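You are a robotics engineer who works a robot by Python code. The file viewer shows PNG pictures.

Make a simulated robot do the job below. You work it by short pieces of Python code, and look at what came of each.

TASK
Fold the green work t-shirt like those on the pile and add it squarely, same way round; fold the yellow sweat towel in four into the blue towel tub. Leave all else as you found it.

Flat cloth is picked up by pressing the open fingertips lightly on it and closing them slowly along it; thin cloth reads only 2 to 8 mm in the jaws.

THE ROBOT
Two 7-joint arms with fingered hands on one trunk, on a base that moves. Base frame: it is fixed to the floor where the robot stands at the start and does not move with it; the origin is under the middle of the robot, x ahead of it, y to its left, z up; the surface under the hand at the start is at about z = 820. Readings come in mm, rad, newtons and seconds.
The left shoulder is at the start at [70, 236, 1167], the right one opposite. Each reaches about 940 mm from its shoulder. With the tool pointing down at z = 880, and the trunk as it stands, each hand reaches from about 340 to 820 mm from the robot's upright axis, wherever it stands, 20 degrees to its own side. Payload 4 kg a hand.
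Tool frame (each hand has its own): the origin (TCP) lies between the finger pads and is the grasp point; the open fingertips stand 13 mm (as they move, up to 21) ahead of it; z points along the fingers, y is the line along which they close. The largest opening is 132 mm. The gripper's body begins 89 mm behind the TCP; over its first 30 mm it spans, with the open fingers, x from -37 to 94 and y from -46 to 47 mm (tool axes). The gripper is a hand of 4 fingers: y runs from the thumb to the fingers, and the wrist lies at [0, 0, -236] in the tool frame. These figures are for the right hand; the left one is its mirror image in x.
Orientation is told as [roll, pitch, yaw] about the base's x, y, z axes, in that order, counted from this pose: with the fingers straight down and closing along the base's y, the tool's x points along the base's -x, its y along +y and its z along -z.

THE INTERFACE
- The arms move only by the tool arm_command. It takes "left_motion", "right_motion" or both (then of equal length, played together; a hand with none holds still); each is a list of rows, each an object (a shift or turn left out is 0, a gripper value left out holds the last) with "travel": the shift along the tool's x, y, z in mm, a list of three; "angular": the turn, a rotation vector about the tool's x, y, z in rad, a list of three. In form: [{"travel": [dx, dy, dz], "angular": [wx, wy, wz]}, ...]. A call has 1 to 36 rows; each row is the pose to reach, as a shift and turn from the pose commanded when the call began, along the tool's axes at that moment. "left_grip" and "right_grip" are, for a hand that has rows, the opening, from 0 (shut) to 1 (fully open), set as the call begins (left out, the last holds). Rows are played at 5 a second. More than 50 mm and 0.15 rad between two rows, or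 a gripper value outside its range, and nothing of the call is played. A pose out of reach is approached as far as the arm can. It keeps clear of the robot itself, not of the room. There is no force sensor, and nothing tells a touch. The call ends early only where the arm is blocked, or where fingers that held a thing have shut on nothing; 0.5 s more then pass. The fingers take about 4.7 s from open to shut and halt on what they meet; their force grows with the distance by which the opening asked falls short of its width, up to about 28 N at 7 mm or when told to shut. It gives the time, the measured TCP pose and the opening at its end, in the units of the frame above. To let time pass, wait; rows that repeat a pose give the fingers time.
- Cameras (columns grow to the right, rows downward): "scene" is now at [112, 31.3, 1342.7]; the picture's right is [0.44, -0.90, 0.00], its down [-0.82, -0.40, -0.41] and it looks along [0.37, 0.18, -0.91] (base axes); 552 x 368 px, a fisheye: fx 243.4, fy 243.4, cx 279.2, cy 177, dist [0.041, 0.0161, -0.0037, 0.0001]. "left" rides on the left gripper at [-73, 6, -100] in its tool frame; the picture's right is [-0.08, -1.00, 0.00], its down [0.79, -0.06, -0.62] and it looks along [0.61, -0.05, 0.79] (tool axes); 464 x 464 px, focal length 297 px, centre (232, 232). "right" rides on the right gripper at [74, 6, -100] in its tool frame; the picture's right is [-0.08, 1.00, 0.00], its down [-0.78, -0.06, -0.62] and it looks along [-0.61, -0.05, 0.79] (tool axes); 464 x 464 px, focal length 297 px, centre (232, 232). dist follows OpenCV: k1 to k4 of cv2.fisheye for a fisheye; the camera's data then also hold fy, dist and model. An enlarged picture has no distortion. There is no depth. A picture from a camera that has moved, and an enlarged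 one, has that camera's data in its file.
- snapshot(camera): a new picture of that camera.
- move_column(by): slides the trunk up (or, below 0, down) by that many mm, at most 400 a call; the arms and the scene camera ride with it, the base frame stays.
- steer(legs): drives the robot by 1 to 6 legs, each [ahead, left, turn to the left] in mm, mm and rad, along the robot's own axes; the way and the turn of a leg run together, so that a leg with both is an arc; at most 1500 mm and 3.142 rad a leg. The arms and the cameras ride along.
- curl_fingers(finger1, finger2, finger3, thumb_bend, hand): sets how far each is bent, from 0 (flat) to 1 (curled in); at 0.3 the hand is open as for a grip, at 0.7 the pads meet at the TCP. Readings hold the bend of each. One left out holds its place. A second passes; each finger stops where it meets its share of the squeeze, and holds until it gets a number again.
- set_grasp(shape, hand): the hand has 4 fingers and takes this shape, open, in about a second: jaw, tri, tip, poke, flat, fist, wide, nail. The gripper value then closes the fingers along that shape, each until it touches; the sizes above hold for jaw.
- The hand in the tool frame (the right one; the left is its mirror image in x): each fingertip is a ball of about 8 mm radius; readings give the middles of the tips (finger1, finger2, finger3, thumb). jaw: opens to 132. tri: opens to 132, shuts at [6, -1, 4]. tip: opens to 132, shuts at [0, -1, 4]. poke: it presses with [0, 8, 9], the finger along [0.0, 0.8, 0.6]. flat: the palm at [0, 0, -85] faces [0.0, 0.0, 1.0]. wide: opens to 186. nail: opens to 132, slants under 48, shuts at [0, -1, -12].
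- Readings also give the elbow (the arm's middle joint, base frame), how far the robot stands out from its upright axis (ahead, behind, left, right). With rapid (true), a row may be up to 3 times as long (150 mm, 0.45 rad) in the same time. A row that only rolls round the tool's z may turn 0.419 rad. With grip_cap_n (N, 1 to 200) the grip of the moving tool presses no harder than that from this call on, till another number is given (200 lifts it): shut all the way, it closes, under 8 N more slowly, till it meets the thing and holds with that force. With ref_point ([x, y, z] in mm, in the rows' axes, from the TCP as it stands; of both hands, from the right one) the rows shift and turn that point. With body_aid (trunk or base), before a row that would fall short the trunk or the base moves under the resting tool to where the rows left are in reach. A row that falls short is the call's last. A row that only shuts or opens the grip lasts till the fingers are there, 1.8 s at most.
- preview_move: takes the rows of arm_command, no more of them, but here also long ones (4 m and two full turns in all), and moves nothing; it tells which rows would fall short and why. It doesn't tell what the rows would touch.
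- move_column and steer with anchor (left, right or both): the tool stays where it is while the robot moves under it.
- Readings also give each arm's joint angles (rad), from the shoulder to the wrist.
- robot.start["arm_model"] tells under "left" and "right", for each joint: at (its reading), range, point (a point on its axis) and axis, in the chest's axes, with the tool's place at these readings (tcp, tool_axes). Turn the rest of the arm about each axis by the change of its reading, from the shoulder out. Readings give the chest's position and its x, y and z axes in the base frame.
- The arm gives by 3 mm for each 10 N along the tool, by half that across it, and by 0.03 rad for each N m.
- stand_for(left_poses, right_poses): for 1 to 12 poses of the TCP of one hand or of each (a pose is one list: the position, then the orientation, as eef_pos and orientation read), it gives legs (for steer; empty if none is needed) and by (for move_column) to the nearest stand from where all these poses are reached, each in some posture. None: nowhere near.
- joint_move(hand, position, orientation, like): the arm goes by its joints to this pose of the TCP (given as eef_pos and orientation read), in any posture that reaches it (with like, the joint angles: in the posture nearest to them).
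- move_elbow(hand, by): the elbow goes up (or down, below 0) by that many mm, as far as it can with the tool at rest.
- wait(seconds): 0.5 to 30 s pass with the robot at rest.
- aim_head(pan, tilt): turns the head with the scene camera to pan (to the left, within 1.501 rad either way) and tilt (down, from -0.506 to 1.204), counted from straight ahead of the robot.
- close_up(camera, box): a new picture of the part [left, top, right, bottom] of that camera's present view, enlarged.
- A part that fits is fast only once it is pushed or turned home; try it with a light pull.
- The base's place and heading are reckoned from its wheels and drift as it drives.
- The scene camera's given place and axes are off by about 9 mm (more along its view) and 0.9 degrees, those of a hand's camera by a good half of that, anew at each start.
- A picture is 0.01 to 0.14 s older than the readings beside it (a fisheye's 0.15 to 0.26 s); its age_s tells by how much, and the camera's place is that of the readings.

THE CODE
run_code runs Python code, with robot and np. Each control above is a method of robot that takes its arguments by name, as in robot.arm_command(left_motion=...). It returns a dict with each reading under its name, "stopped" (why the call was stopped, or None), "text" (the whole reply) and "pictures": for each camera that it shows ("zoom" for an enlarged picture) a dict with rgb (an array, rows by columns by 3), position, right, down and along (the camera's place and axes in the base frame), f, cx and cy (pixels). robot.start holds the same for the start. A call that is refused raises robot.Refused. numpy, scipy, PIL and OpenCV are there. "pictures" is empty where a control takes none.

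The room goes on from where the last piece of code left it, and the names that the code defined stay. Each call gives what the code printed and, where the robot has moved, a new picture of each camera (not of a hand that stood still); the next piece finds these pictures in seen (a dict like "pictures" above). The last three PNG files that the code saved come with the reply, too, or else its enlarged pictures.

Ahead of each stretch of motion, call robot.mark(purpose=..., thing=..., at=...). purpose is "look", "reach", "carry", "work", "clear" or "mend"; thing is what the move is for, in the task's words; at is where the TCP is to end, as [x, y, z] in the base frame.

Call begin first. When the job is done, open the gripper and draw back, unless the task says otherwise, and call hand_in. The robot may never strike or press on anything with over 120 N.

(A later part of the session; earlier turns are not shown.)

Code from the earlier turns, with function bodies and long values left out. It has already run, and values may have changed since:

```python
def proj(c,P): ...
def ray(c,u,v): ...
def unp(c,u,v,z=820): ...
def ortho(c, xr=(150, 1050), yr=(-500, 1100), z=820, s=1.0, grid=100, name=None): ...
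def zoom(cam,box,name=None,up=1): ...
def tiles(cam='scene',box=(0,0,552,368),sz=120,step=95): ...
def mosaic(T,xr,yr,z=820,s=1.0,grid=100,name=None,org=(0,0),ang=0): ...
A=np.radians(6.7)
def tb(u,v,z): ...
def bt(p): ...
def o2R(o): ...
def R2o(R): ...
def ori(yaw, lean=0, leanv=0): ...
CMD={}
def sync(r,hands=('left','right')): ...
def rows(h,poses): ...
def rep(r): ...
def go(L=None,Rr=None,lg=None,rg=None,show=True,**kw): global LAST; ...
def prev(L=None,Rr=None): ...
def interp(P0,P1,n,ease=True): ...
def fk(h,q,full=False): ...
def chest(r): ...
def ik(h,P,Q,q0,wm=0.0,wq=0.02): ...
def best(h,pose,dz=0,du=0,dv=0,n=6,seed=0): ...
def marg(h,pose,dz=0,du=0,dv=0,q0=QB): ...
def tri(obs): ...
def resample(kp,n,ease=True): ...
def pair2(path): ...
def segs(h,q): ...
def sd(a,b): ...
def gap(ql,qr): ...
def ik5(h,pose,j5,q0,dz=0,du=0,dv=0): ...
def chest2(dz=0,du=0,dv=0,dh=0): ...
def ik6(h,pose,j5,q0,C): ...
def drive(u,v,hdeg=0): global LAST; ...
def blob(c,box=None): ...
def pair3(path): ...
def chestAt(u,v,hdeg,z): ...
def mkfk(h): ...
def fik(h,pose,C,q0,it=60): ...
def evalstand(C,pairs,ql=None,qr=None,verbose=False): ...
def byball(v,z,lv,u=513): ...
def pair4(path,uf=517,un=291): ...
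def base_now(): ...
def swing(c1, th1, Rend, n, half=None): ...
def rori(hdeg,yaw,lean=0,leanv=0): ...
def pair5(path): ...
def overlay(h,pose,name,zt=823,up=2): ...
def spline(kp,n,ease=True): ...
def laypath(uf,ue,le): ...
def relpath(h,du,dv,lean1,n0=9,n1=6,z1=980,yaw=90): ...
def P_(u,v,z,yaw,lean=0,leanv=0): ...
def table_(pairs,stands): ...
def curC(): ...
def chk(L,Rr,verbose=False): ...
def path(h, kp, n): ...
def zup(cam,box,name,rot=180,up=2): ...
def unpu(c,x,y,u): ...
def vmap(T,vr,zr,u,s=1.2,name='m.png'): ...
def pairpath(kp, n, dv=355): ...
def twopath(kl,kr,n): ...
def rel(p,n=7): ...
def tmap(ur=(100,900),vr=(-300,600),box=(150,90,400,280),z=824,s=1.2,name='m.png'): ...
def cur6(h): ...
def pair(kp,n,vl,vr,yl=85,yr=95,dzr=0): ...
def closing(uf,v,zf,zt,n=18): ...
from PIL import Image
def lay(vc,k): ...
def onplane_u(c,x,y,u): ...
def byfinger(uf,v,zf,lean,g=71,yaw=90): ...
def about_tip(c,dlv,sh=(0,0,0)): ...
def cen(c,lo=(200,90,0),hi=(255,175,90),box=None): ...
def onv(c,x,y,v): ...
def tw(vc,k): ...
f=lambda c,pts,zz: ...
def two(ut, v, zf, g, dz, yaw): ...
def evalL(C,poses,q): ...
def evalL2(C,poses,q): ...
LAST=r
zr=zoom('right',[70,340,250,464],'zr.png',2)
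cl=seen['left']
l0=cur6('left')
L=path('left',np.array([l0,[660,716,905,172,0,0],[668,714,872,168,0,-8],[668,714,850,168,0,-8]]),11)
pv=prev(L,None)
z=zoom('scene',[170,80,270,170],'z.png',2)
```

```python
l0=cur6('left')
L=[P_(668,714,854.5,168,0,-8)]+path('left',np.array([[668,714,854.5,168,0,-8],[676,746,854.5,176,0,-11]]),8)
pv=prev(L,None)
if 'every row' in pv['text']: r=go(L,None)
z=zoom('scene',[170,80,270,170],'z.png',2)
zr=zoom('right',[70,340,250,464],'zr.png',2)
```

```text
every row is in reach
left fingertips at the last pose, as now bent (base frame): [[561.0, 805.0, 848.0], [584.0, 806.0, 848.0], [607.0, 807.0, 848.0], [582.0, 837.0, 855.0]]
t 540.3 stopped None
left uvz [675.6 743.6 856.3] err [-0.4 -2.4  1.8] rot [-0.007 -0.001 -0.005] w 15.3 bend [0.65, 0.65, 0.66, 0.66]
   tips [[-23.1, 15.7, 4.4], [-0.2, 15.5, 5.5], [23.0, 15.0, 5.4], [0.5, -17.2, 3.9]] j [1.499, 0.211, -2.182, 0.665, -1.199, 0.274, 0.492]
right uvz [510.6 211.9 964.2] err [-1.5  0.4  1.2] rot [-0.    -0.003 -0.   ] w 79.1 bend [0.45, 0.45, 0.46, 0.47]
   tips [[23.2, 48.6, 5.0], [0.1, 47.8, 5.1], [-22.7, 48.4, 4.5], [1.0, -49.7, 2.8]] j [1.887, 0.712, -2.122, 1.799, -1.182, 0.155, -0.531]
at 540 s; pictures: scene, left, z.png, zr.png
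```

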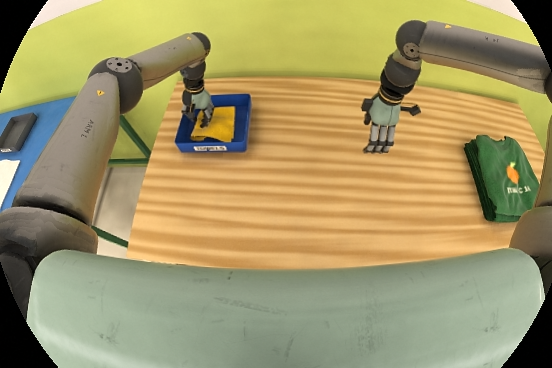

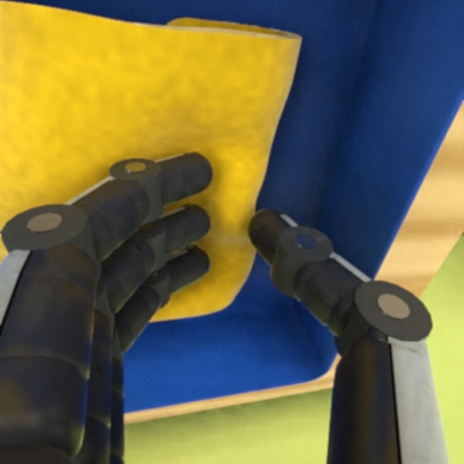

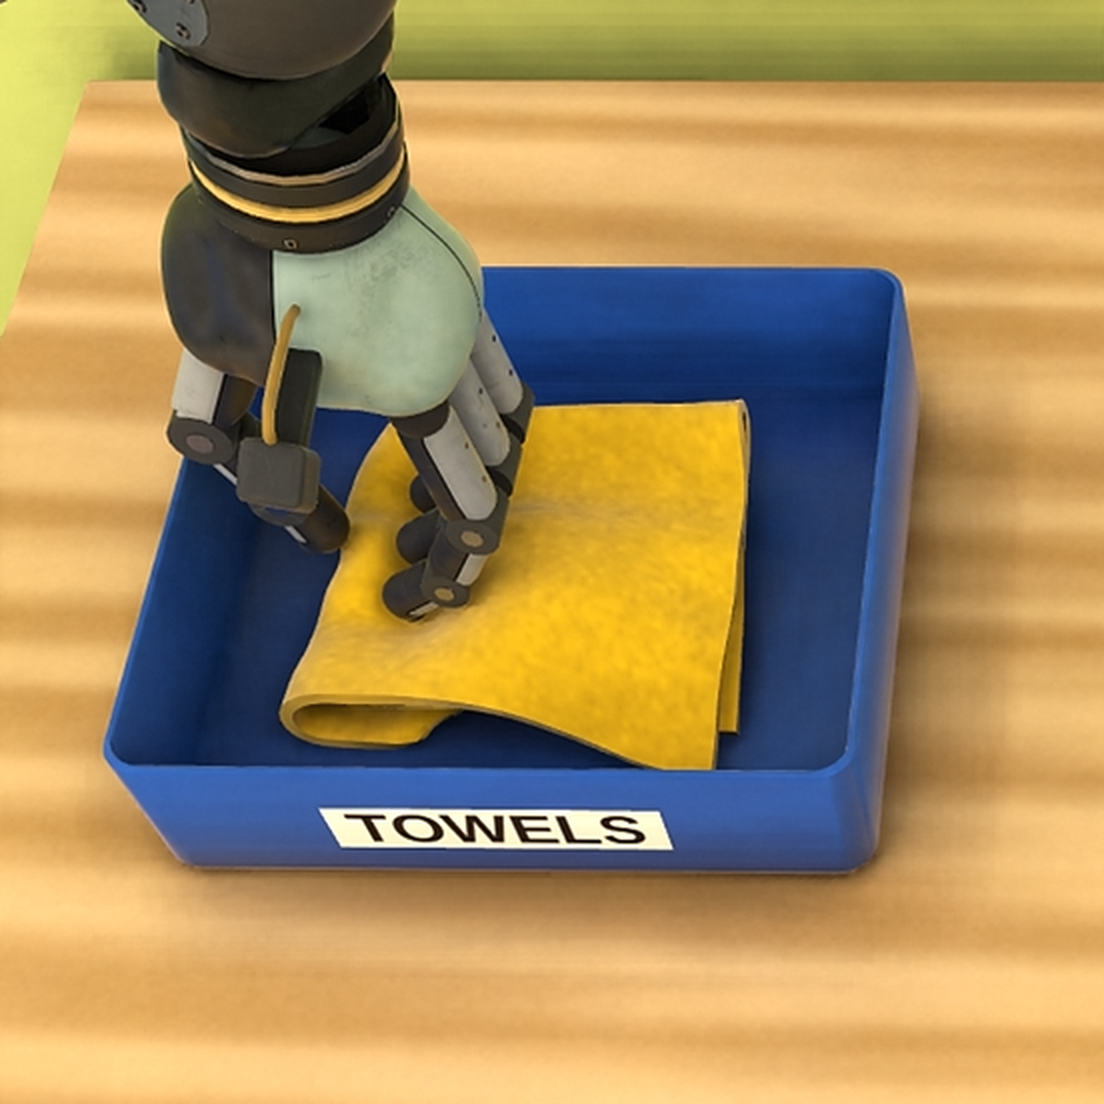

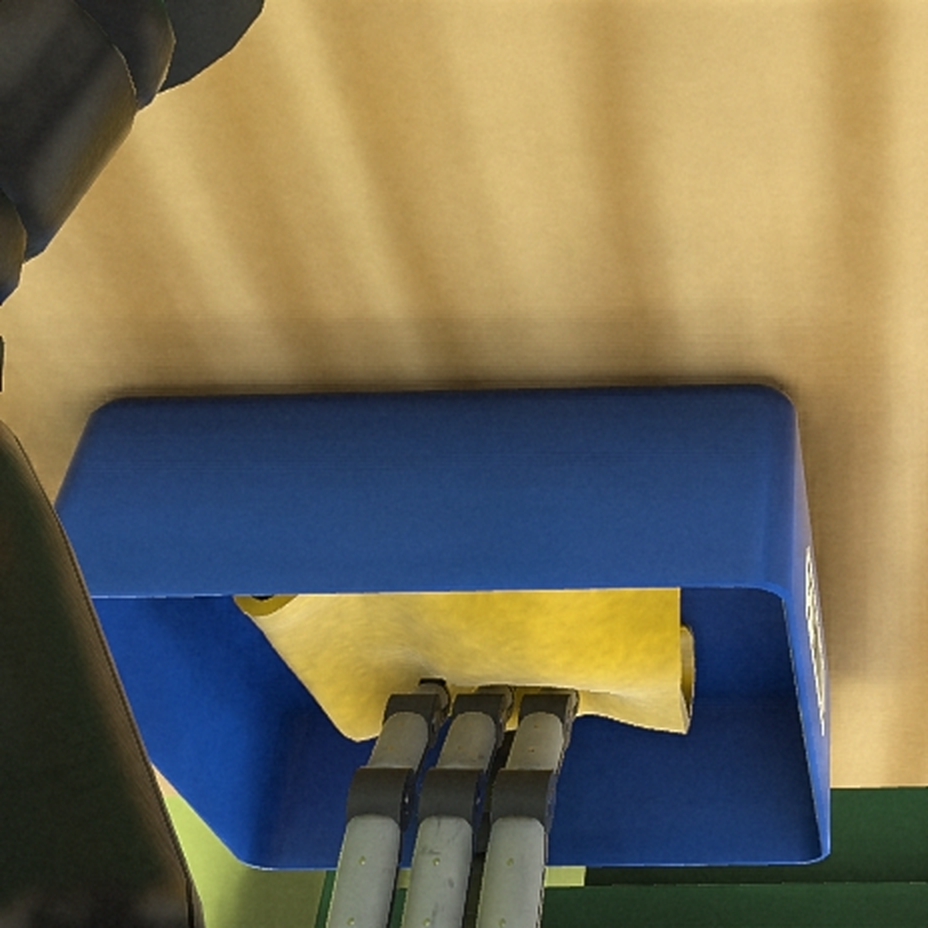

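```python
robot.mark(purpose='look',thing='free ends of the yellow sweat towel in the tub',at=tb(625,492,962).tolist())
r0=cur6('right')
Rr=path('right',np.array([r0,[625,492,962,90,-5,0]]),10)
print(chk([CMD['left']]*10,Rr));pv=prev(None,Rr)
if 'every row' in pv['text']: r=go(None,Rr,rg=1.0)
zr=zoom('right',[60,140,340,400],'zr.png',2.2)
```

```text
(np.float64(6.744411024527815e-13), np.float64(0.24340747448434724), 182)
every row is in reach
right fingertips at the last pose, as now bent (base frame): [[516.0, 533.0, 954.0], [515.0, 556.0, 954.0], [512.0, 579.0, 954.0], [611.0, 567.0, 965.0]]
t 543.5 stopped None
left uvz [675.9 745.4 856.2] err [-0.1 -0.6  1.7] rot [-0.009 -0.001 -0.003] w 15.3 bend [0.65, 0.65, 0.65, 0.66]
   tips [[-23.1, 15.7, 4.4], [-0.2, 15.5, 5.5], [22.7, 15.5, 5.0], [0.5, -17.2, 3.9]] j [1.491, 0.208, -2.185, 0.653, -1.194, 0.276, 0.49]
right uvz [623.9 492.2 963.4] err [-1.1  0.2  1.4] rot [-0.004  0.002 -0.002] w 131.1 bend [0.3, 0.29, 0.3, 0.31]
   tips [[22.3, 74.3, 5.0], [0.1, 74.3, 6.2], [-23.2, 74.2, 4.0], [0.3, -74.9, 2.5]] j [1.716, -0.122, -2.04, 0.974, -1.199, 0.305, -0.447]
at 544 s; pictures: scene, right, zr.png
```

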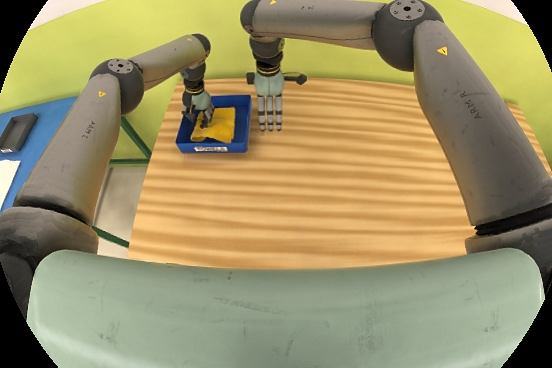

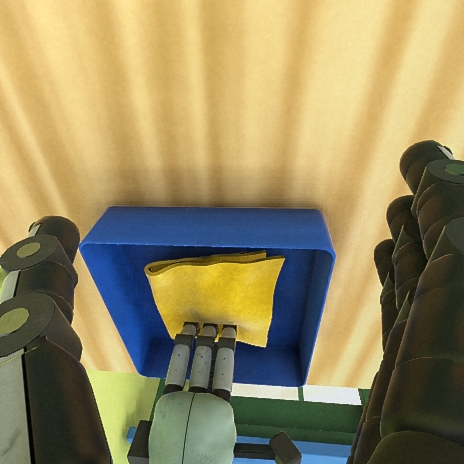

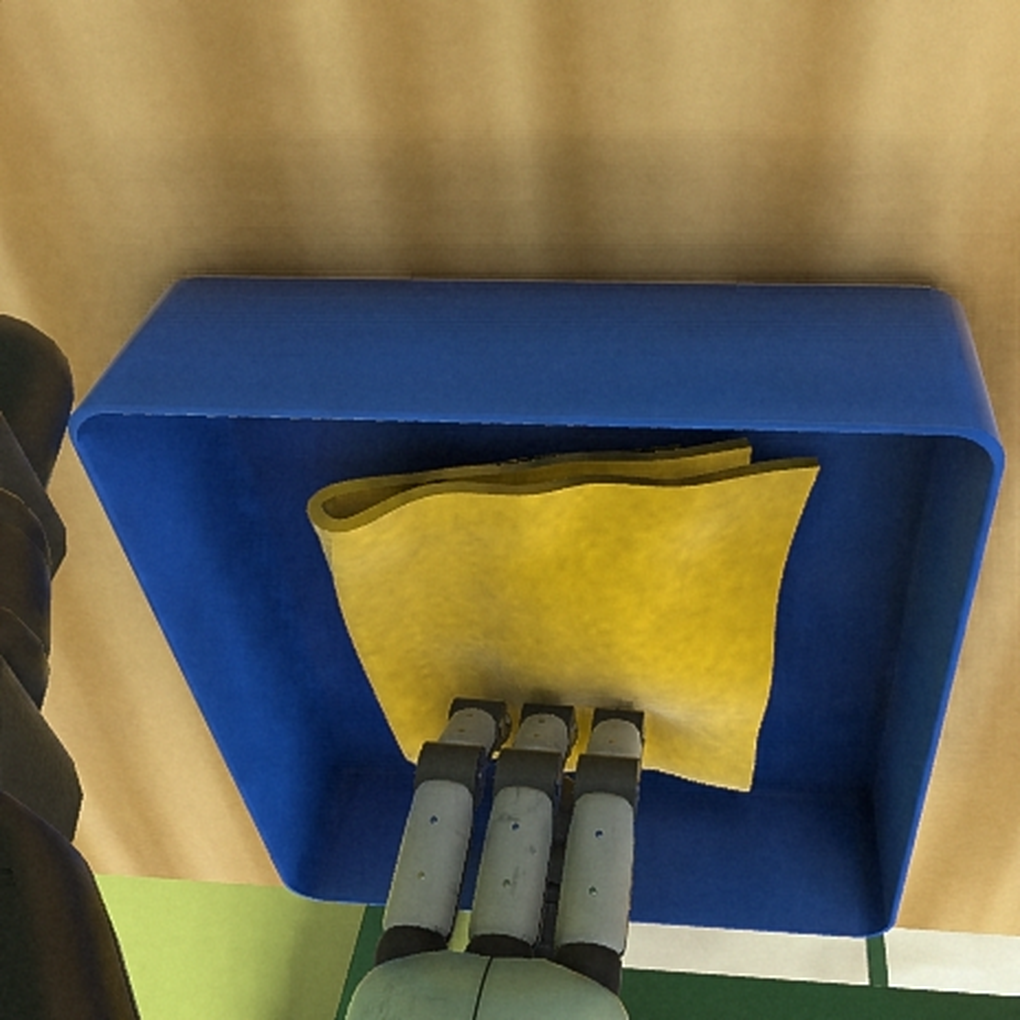

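```python
zq=zoom('right',[170,235,260,285],'zq.png',2.2)
z=zoom('scene',[170,80,270,170],'z.png',2)
s=2.2
print('far corner',tri([(zr,312/s,503/s),(z,745/2,405/2)]),'inner corner',tri([(zr,748/s,440/s),(z,737/2,733/2)]),'fold near',tri([(zr,751/s,790/s),(z,287/2,700/2)]))
print('mid',[bt(unp(zr,540/s,457/s,zz)).round(0).tolist() for zz in(823,830,840)])
print('under far corner',[bt(unp(zr,380/s,478/s,zz)).round(0).tolist() for zz in(823,835,850)])
```

```text
far corner (array([721.8, 613.6, 861.7]), [[8.7, -8.1], [-3.5, -9.5]]) inner corner (array([606.1, 617.7, 828.6]), [[8.0, -11.8], [-8.6, -10.2]]) fold near (array([606.7, 761.5, 850.6]), [[6.6, -8.3], [-6.1, -11.0]])
mid [[674.0, 639.0, 823.0], [672.0, 633.0, 830.0], [670.0, 623.0, 840.0]]
under far corner [[727.0, 648.0, 823.0], [721.0, 636.0, 835.0], [713.0, 622.0, 850.0]]
at 544 s; pictures: zq.png, z.png
```

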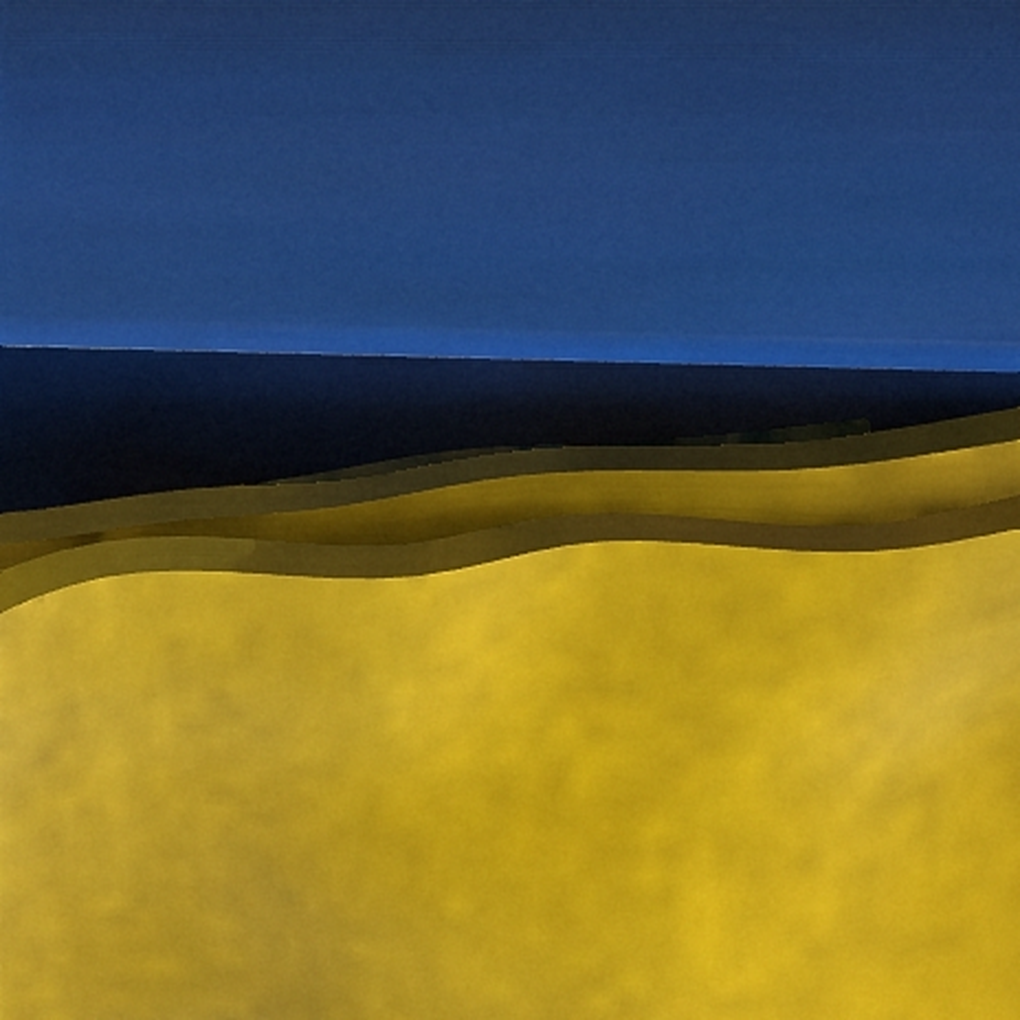

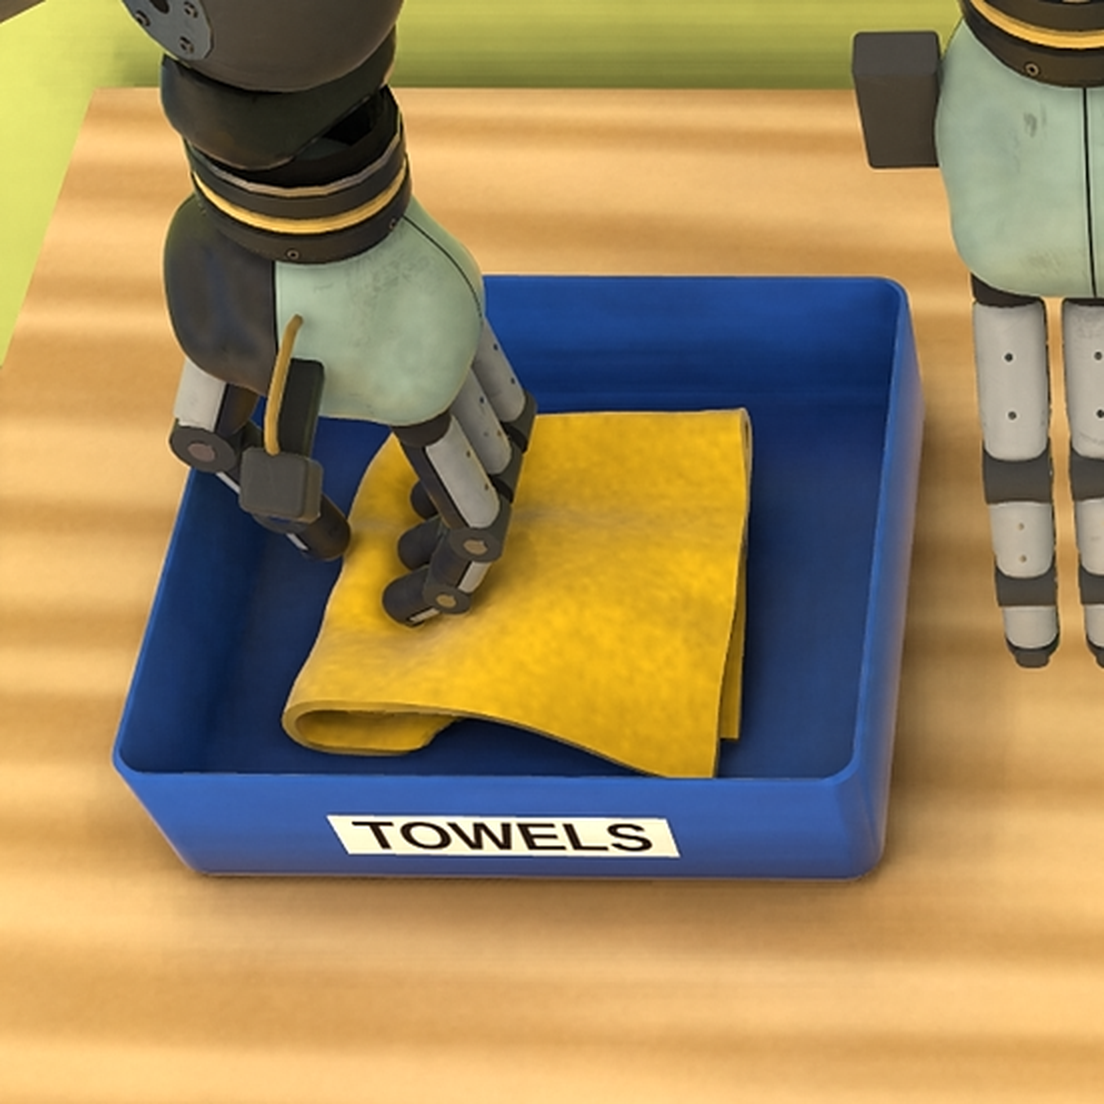

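```python
acc=[]
for k in range(6):
    q=zoom('right',[140,240,290,290]);acc.append(q['rgb'].astype(float))
im=np.mean(acc,0);im=(np.clip(im/255,0,1)**0.45*255).astype(np.uint8)
Image.fromarray(im[130:330]).resize((464*3,600),Image.LANCZOS).save('b.png')
print('corner',[bt(unp(zq,870/2.2,420/2.2,zz)).round(0).tolist() for zz in(825,832)],'edge',[bt(unp(zq,x/2.2,y/2.2,828)).round(0).tolist() for x,y in[(270,482),(450,452),(680,440)]])
```

```text
corner [[631.0, 632.0, 825.0], [630.0, 626.0, 832.0]] edge [[689.0, 638.0, 828.0], [671.0, 634.0, 828.0], [649.0, 632.0, 828.0]]
at 544 s; pictures: b.png
```

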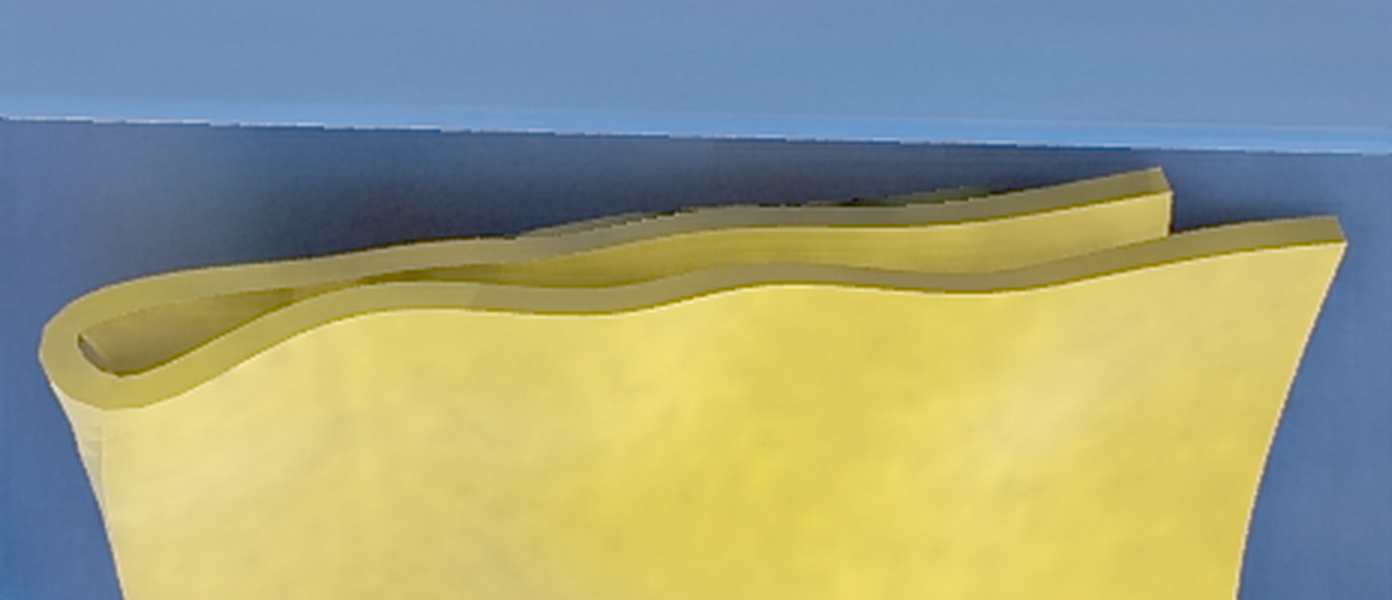

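```python
cl=robot.snapshot(camera='left')['pictures']['left']
print('fold edge',f(cl,[(301,40),(278,130),(260,195),(250,270),(228,308)],838))
def byf(uf,vf,zf,yaw,lv,g):
    R=ori(yaw,0,lv);return np.r_[bt(tb(uf,vf,zf)-R@np.array([0,g,5.])),yaw,0,lv]
robot.mark(purpose='mend',thing='tucked corner of the yellow sweat towel',at=tb(668,712,848).tolist())
l0=cur6('left');r0=cur6('right')
kl=[l0,[668,706,854.5,172,0,-10]];kr=[r0,[540,330,965,90,0,0]]
L,Rr=twopath(kl,kr,9)
print(chk(L,Rr));pv=prev(L,Rr)
if 'every row' in pv['text']: r=go(L,Rr)
cl=seen['left'] if False else robot.snapshot(camera='left')['pictures']['left']
z=zoom('scene',[170,80,270,170],'z.png',2)
ql0=np.array(LAST['left_joint angles'])
K=[(668,720,900,172,10),(665,780,985,178,0),(662,850,975,178,-5),(662,800,952,178,-15),(662,745,925,178,-25),(662,695,895,178,-30),(662,660,860,178,-32),(662,650,860,178,-15),(650,650,950,178,-10)]
print(evalL2(curC(),[P_(u,v,z_,y,0,lv) for u,v,z_,y,lv in K],ql0))
```

```text
fold edge [[613.0, 772.0], [644.0, 767.0], [674.0, 762.0], [723.0, 759.0], [755.0, 746.0]]
(np.float64(1.0398042921967096e-12), np.float64(0.2855276982106778), 193)
every row is in reach
left fingertips at the last pose, as now bent (base frame): [[556.0, 764.0, 848.0], [579.0, 764.0, 848.0], [602.0, 763.0, 847.0], [580.0, 796.0, 855.0]]
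right fingertips at the last pose, as now bent (base frame): [[426.0, 359.0, 961.0], [423.0, 382.0, 960.0], [420.0, 405.0, 961.0], [571.0, 399.0, 963.0]]
t 546.4 stopped None
left uvz [667.6 705.5 856.4] err [-0.4 -0.5  1.9] rot [ 0.002 -0.009  0.005] w 15.5 bend [0.65, 0.65, 0.65, 0.66]
   tips [[-23.1, 15.7, 4.4], [-0.2, 15.5, 5.5], [23.0, 16.1, 6.5], [0.5, -17.2, 3.9]] j [1.506, 0.194, -2.147, 0.749, -1.204, 0.227, 0.518]
right uvz [538.6 329.7 965.9] err [-1.4 -0.3  0.9] rot [-0.    -0.005 -0.004] w 131.1 bend [0.3, 0.29, 0.3, 0.31]
   tips [[22.3, 74.3, 5.0], [0.1, 74.3, 6.2], [-23.2, 74.2, 4.0], [0.3, -74.9, 2.5]] j [1.815, 0.41, -2.035, 1.641, -1.189, 0.188, -0.37]
[(0, 0.43), (0, 0.28), (0, 0.24), (0, 0.21), (0, 0.13), (0, 0.05), (243, 0.0), (0, 0.22), (0, 0.26)]
at 546 s; pictures: scene, right, left, z.png
```

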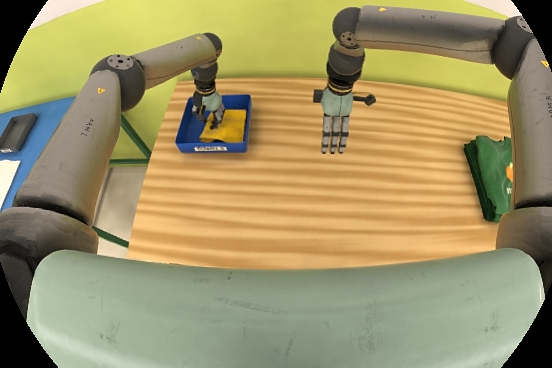

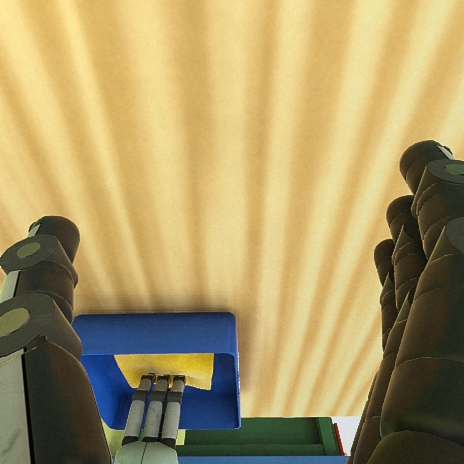

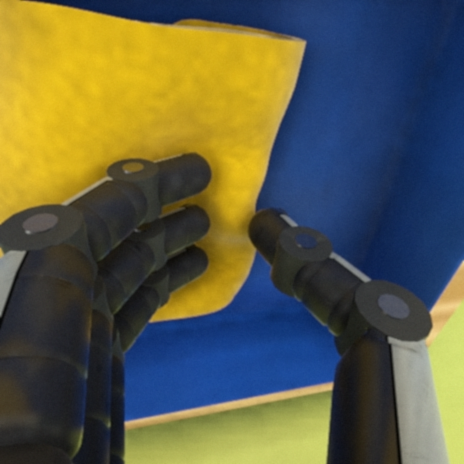

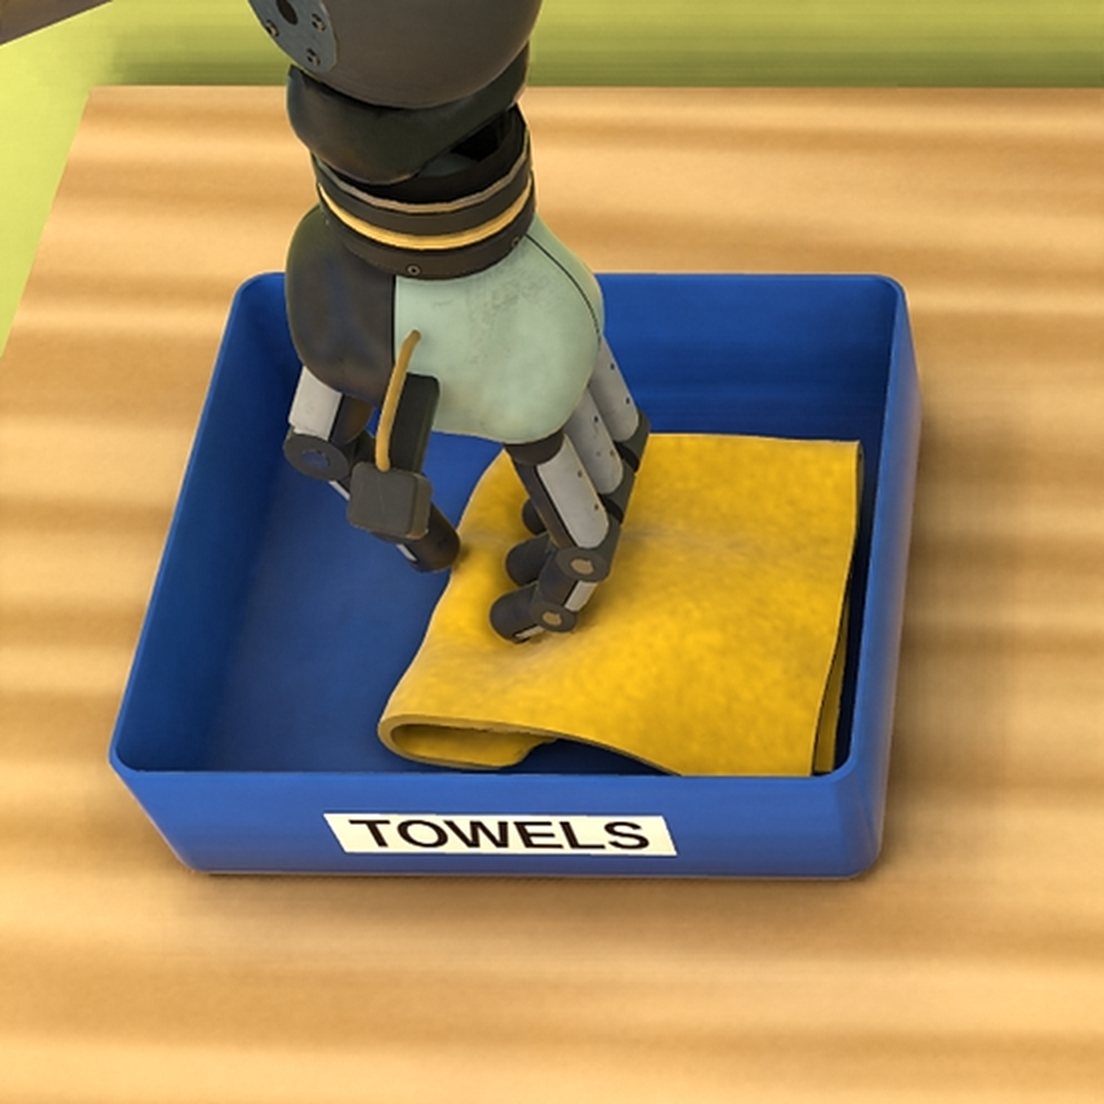

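```python
l0=cur6('left')
kp=[l0,byf(667,693,858,172,-3,17),byf(666,698,858,172,12,20),byf(666,698,847.5,172,20,20.5)]
print(np.round(kp,1))
L=path('left',np.array(kp),8)
pv=prev(L,None)
if 'every row' in pv['text']: r=go(L,None,lg=0.19)
z=zoom('scene',[160,80,270,170],'z.png',2)
```

```text
[[668.  706.  854.5 172.    0.  -10. ]
 [669.4 709.5 863.9 172.    0.   -3. ]
 [668.8 718.4 858.8 172.    0.   12. ]
 [668.9 718.8 845.3 172.    0.   20. ]]
every row is in reach
left fingertips at the last pose, as now bent (base frame): [[556.0, 775.0, 846.0], [579.0, 775.0, 847.0], [602.0, 774.0, 847.0], [580.0, 806.0, 837.0]]
t 548.6 stopped None
left uvz [668.2 718.4 846.4] err [-0.7 -0.3  1.1] rot [-0.006 -0.006  0.002] w 25.3 bend [0.63, 0.62, 0.62, 0.63]
   tips [[-23.0, 19.8, 4.7], [-0.5, 21.4, 4.5], [23.1, 21.5, 5.2], [0.0, -21.6, 3.6]] j [1.419, 0.463, -1.967, 0.73, -0.991, 0.567, 0.29]
right uvz [538.6 330.6 966.1] err [-1.4  0.6  1.1] rot [-0.    -0.007 -0.004] w 131.1 bend [0.3, 0.29, 0.3, 0.31]
   tips [[22.3, 74.3, 5.0], [0.1, 74.3, 6.2], [-23.2, 74.2, 4.0], [0.3, -74.9, 2.5]] j [1.815, 0.41, -2.035, 1.641, -1.189, 0.188, -0.37]
at 549 s; pictures: scene, left, z.png
```

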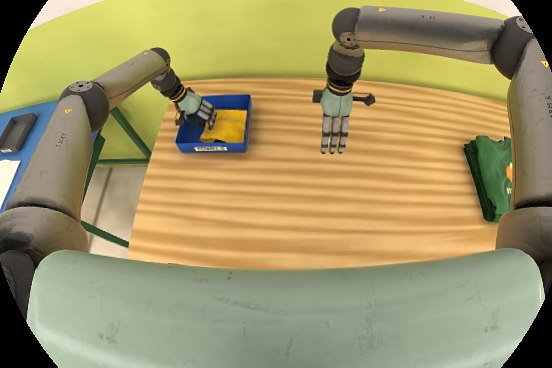

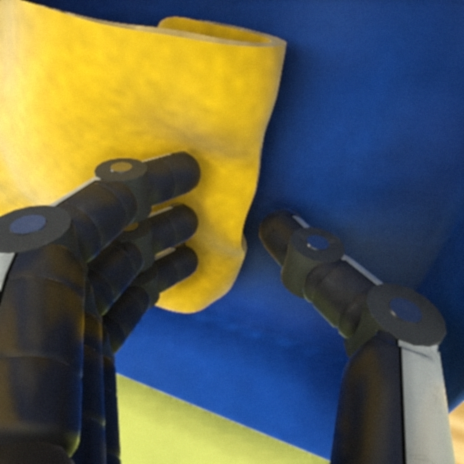

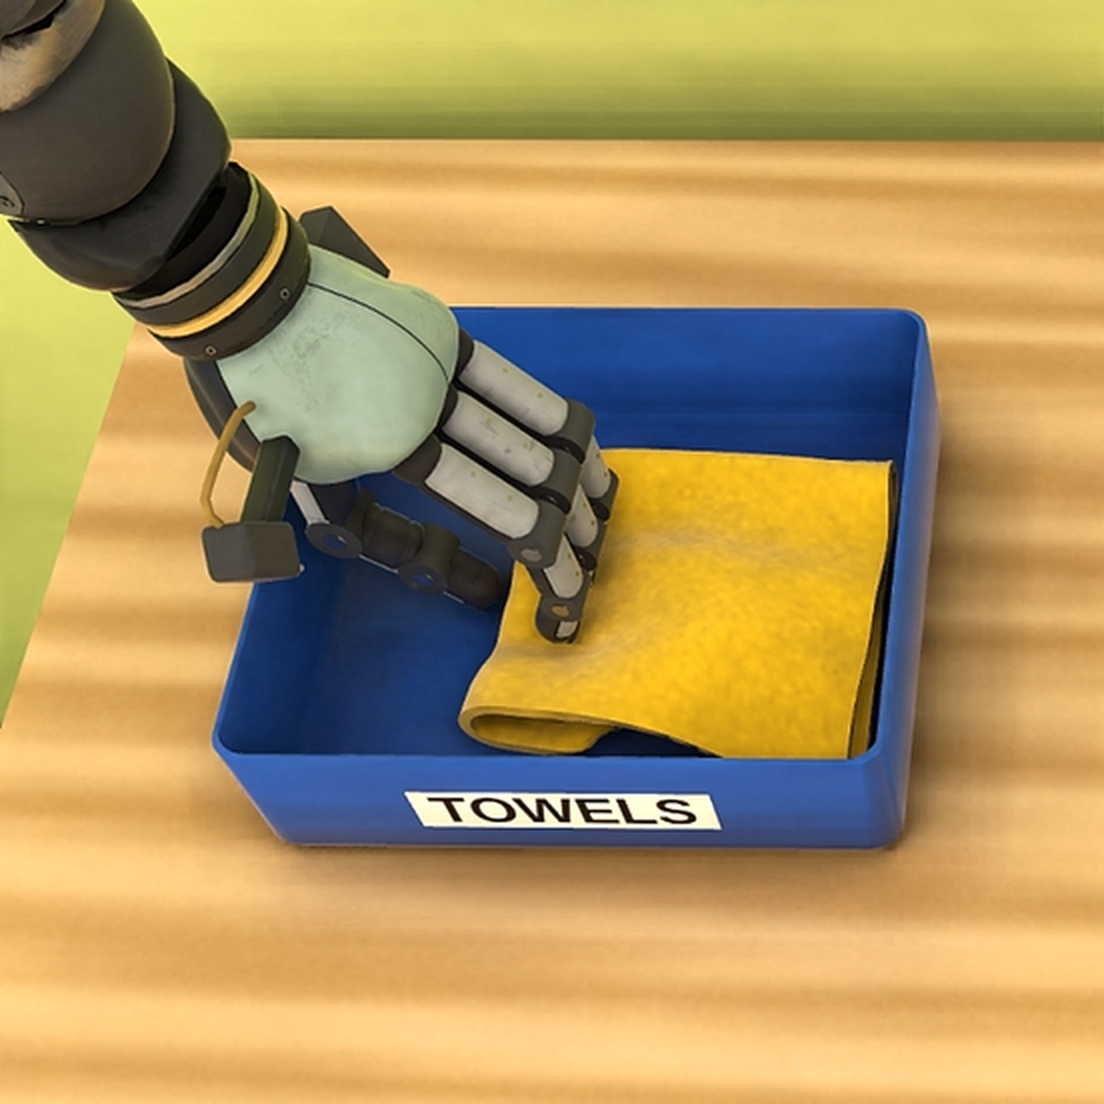

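```python
L=[]
for i in range(1,8):
    g=max(11,20.5-2.6*(i-0.5));L.append(P_(*byf(666,698,847.5,172,20+8*(20.5-g)/9.5,g)))
r=go(L,None,lg=0)
z=zoom('scene',[160,80,270,170],'z.png',2)
```

```text
t 550.5 stopped None
left uvz [667.1 710.2 847.9] err [-0.4  0.3  1.1] rot [-0.001 -0.005  0.003] w 0.0 bend [0.72, 0.67, 0.73, 0.7]
   tips [[-22.9, 2.3, 5.6], [-0.5, 12.3, 5.8], [22.9, 0.9, 3.8], [-0.3, -9.1, 3.3]] j [1.382, 0.475, -1.939, 0.672, -0.953, 0.695, 0.251]
right uvz [538.8 330.6 966. ] err [-1.2  0.6  1. ] rot [-0.    -0.007 -0.004] w 131.1 bend [0.3, 0.29, 0.3, 0.31]
   tips [[22.3, 74.3, 5.0], [0.1, 74.3, 6.2], [-23.2, 74.2, 4.0], [0.3, -74.9, 2.5]] j [1.815, 0.41, -2.035, 1.641, -1.189, 0.188, -0.372]
at 551 s; pictures: scene, left, z.png
```

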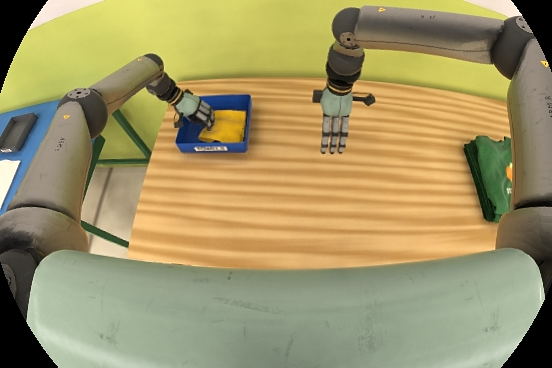

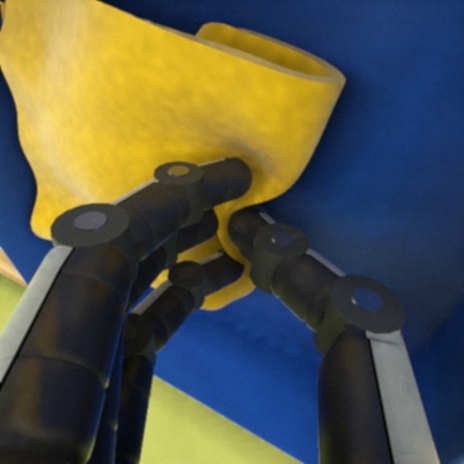

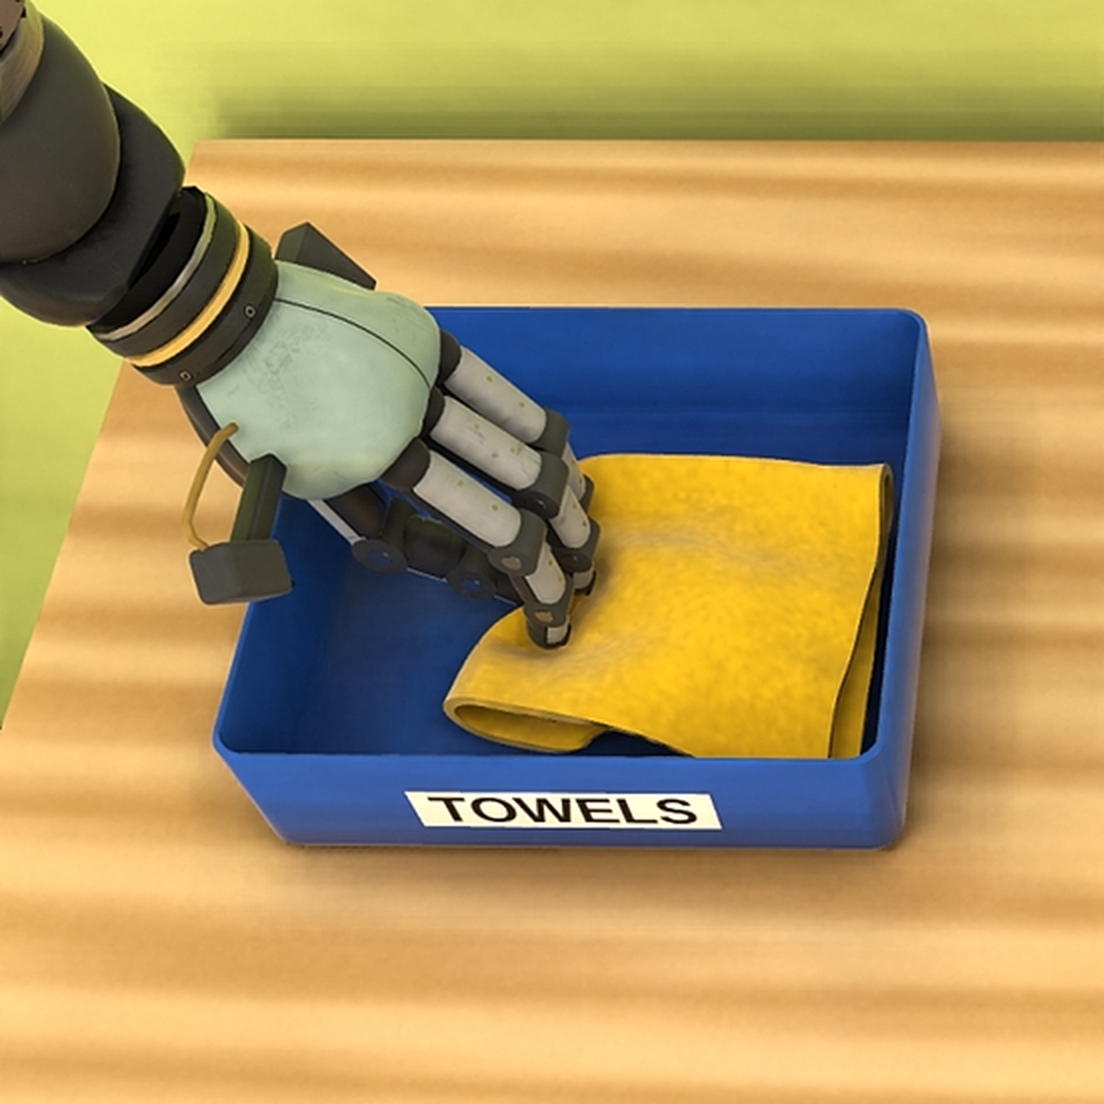

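```python
robot.mark(purpose='mend',thing='yellow sweat towel: turn it over in the tub',at=tb(655,740,1000).tolist())
l0=cur6('left')
L=path('left',np.array([l0,[665,708,880,173,0,22],[662,712,940,176,0,10],[655,740,1000,178,0,0]]),12)
pv=prev(L,None)
if 'every row' in pv['text']: r=go(L,None)
z=zoom('scene',[150,60,270,170],'z.png',2)
zr=zoom('right',[90,330,270,464],'zr.png',2)
```

```text
every row is in reach
left fingertips at the last pose, as now bent (base frame): [[540.0, 809.0, 998.0], [564.0, 799.0, 995.0], [585.0, 815.0, 997.0], [562.0, 819.0, 997.0]]
t 553.5 stopped None
left uvz [ 653.2  740.9 1001.2] err [-1.8  0.9  1.2] rot [ 0.002 -0.002  0.004] w 0.0 bend [0.78, 0.64, 0.78, 0.7]
   tips [[-23.3, -10.4, -2.7], [-0.2, 16.3, 8.4], [23.5, -9.1, -0.2], [0.5, -0.7, 0.8]] j [1.798, 0.494, -2.054, 1.107, -1.318, 0.34, 0.599]
right uvz [538.9 330.6 966. ] err [-1.1  0.6  1. ] rot [-0.    -0.007 -0.004] w 131.1 bend [0.3, 0.29, 0.3, 0.31]
   tips [[22.3, 74.3, 5.0], [0.1, 74.3, 6.2], [-23.2, 74.2, 4.0], [0.3, -74.9, 2.5]] j [1.815, 0.41, -2.035, 1.641, -1.189, 0.188, -0.37]
at 554 s; pictures: scene, left, z.png, zr.png
```

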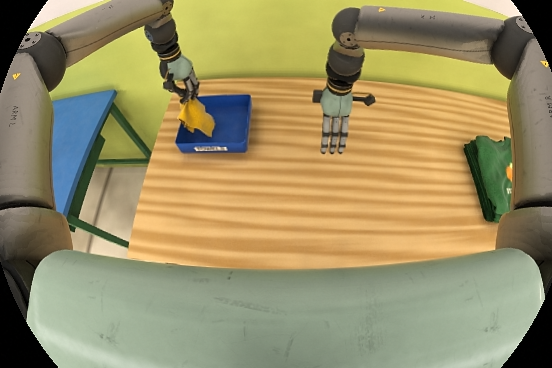

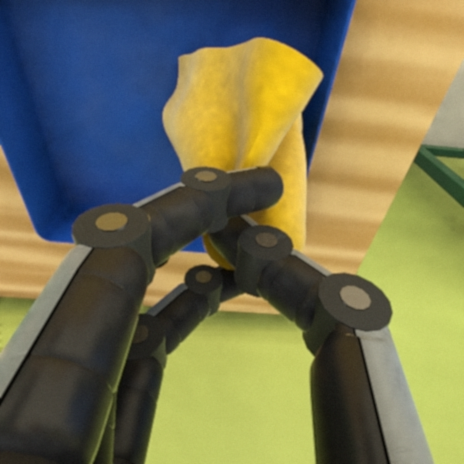

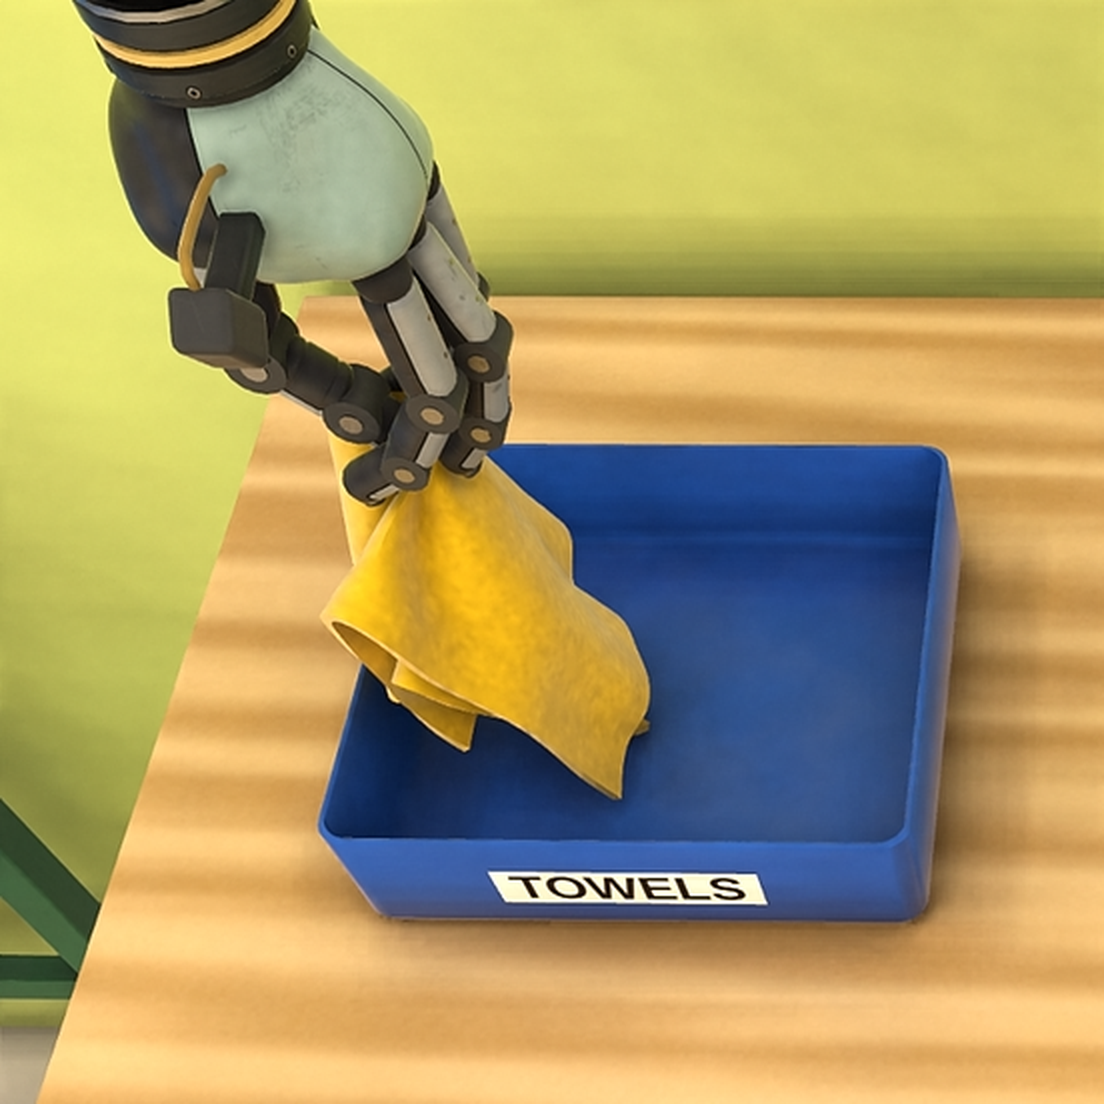

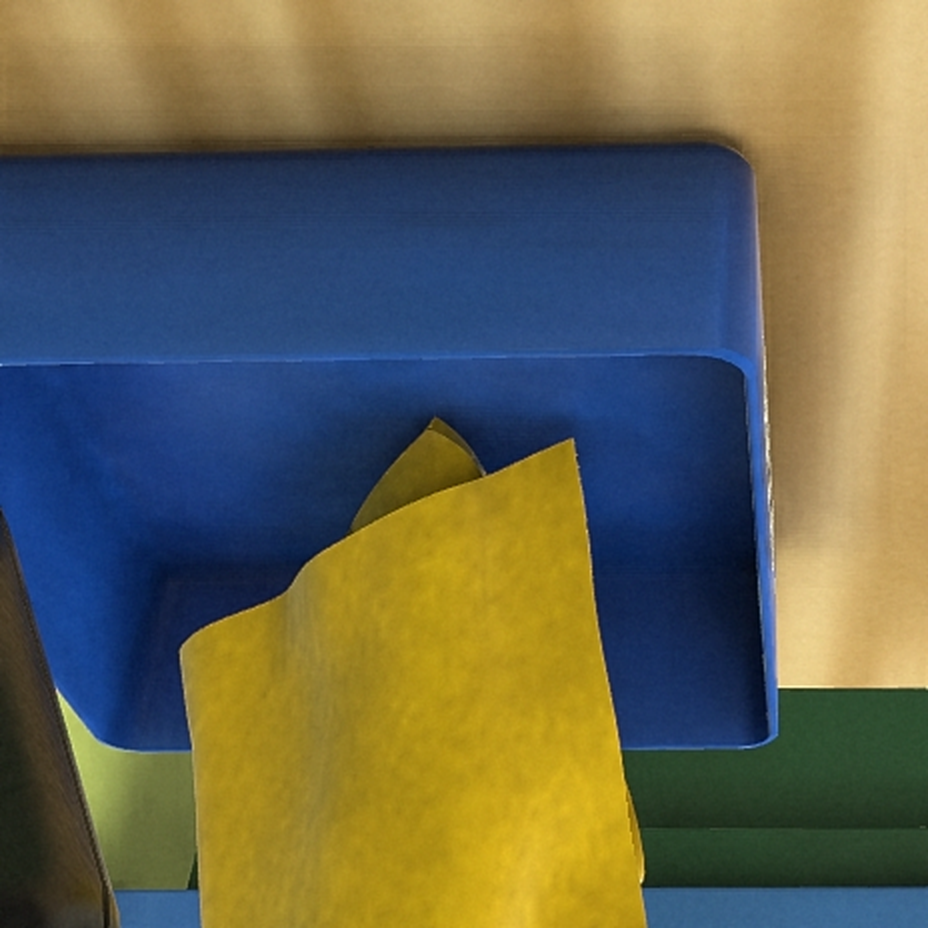

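```python
l0=cur6('left')
kl=np.array([l0,[653,820,1012,178,0,0],[653,872,1000,178,0,-4],[653,850,972,178,-1,-12],[653,798,958,178,-2,-18],[653,745,935,178,-3,-22],[653,700,902,178,-4,-24],[653,662,875,178,-5,-24],[653,648,858,178,-5,-24]])
L=path('left',kl,30)
print(chk(L,[CMD['right']]*30));pv=prev(L,None)
print([ (bt(unp(zr,x/2,y/2,zz)).round(0).tolist()) for x,y,zz in[(435,420,860),(573,440,875)]])
print(tri([(z,620/2,797/2),(zr,573/2,440/2)]),tri([(z,648/2,725/2),(zr,435/2,420/2)]))
```

```text
(np.float64(7.021525031457352e-13), np.float64(0.17731561997163814), 201)
every row is in reach
left fingertips at the last pose, as now bent (base frame): [[548.0, 726.0, 863.0], [574.0, 708.0, 845.0], [594.0, 730.0, 865.0], [572.0, 721.0, 859.0]]
[[643.0, 642.0, 860.0], [603.0, 626.0, 875.0]]
(array([610.5, 696.1, 833. ]), [[-2.4, -9.2], [10.4, -9.7]]) (array([651.4, 688.9, 829.5]), [[-1.8, -8.6], [10.4, -9.1]])
at 555 s; pictures: scene
```

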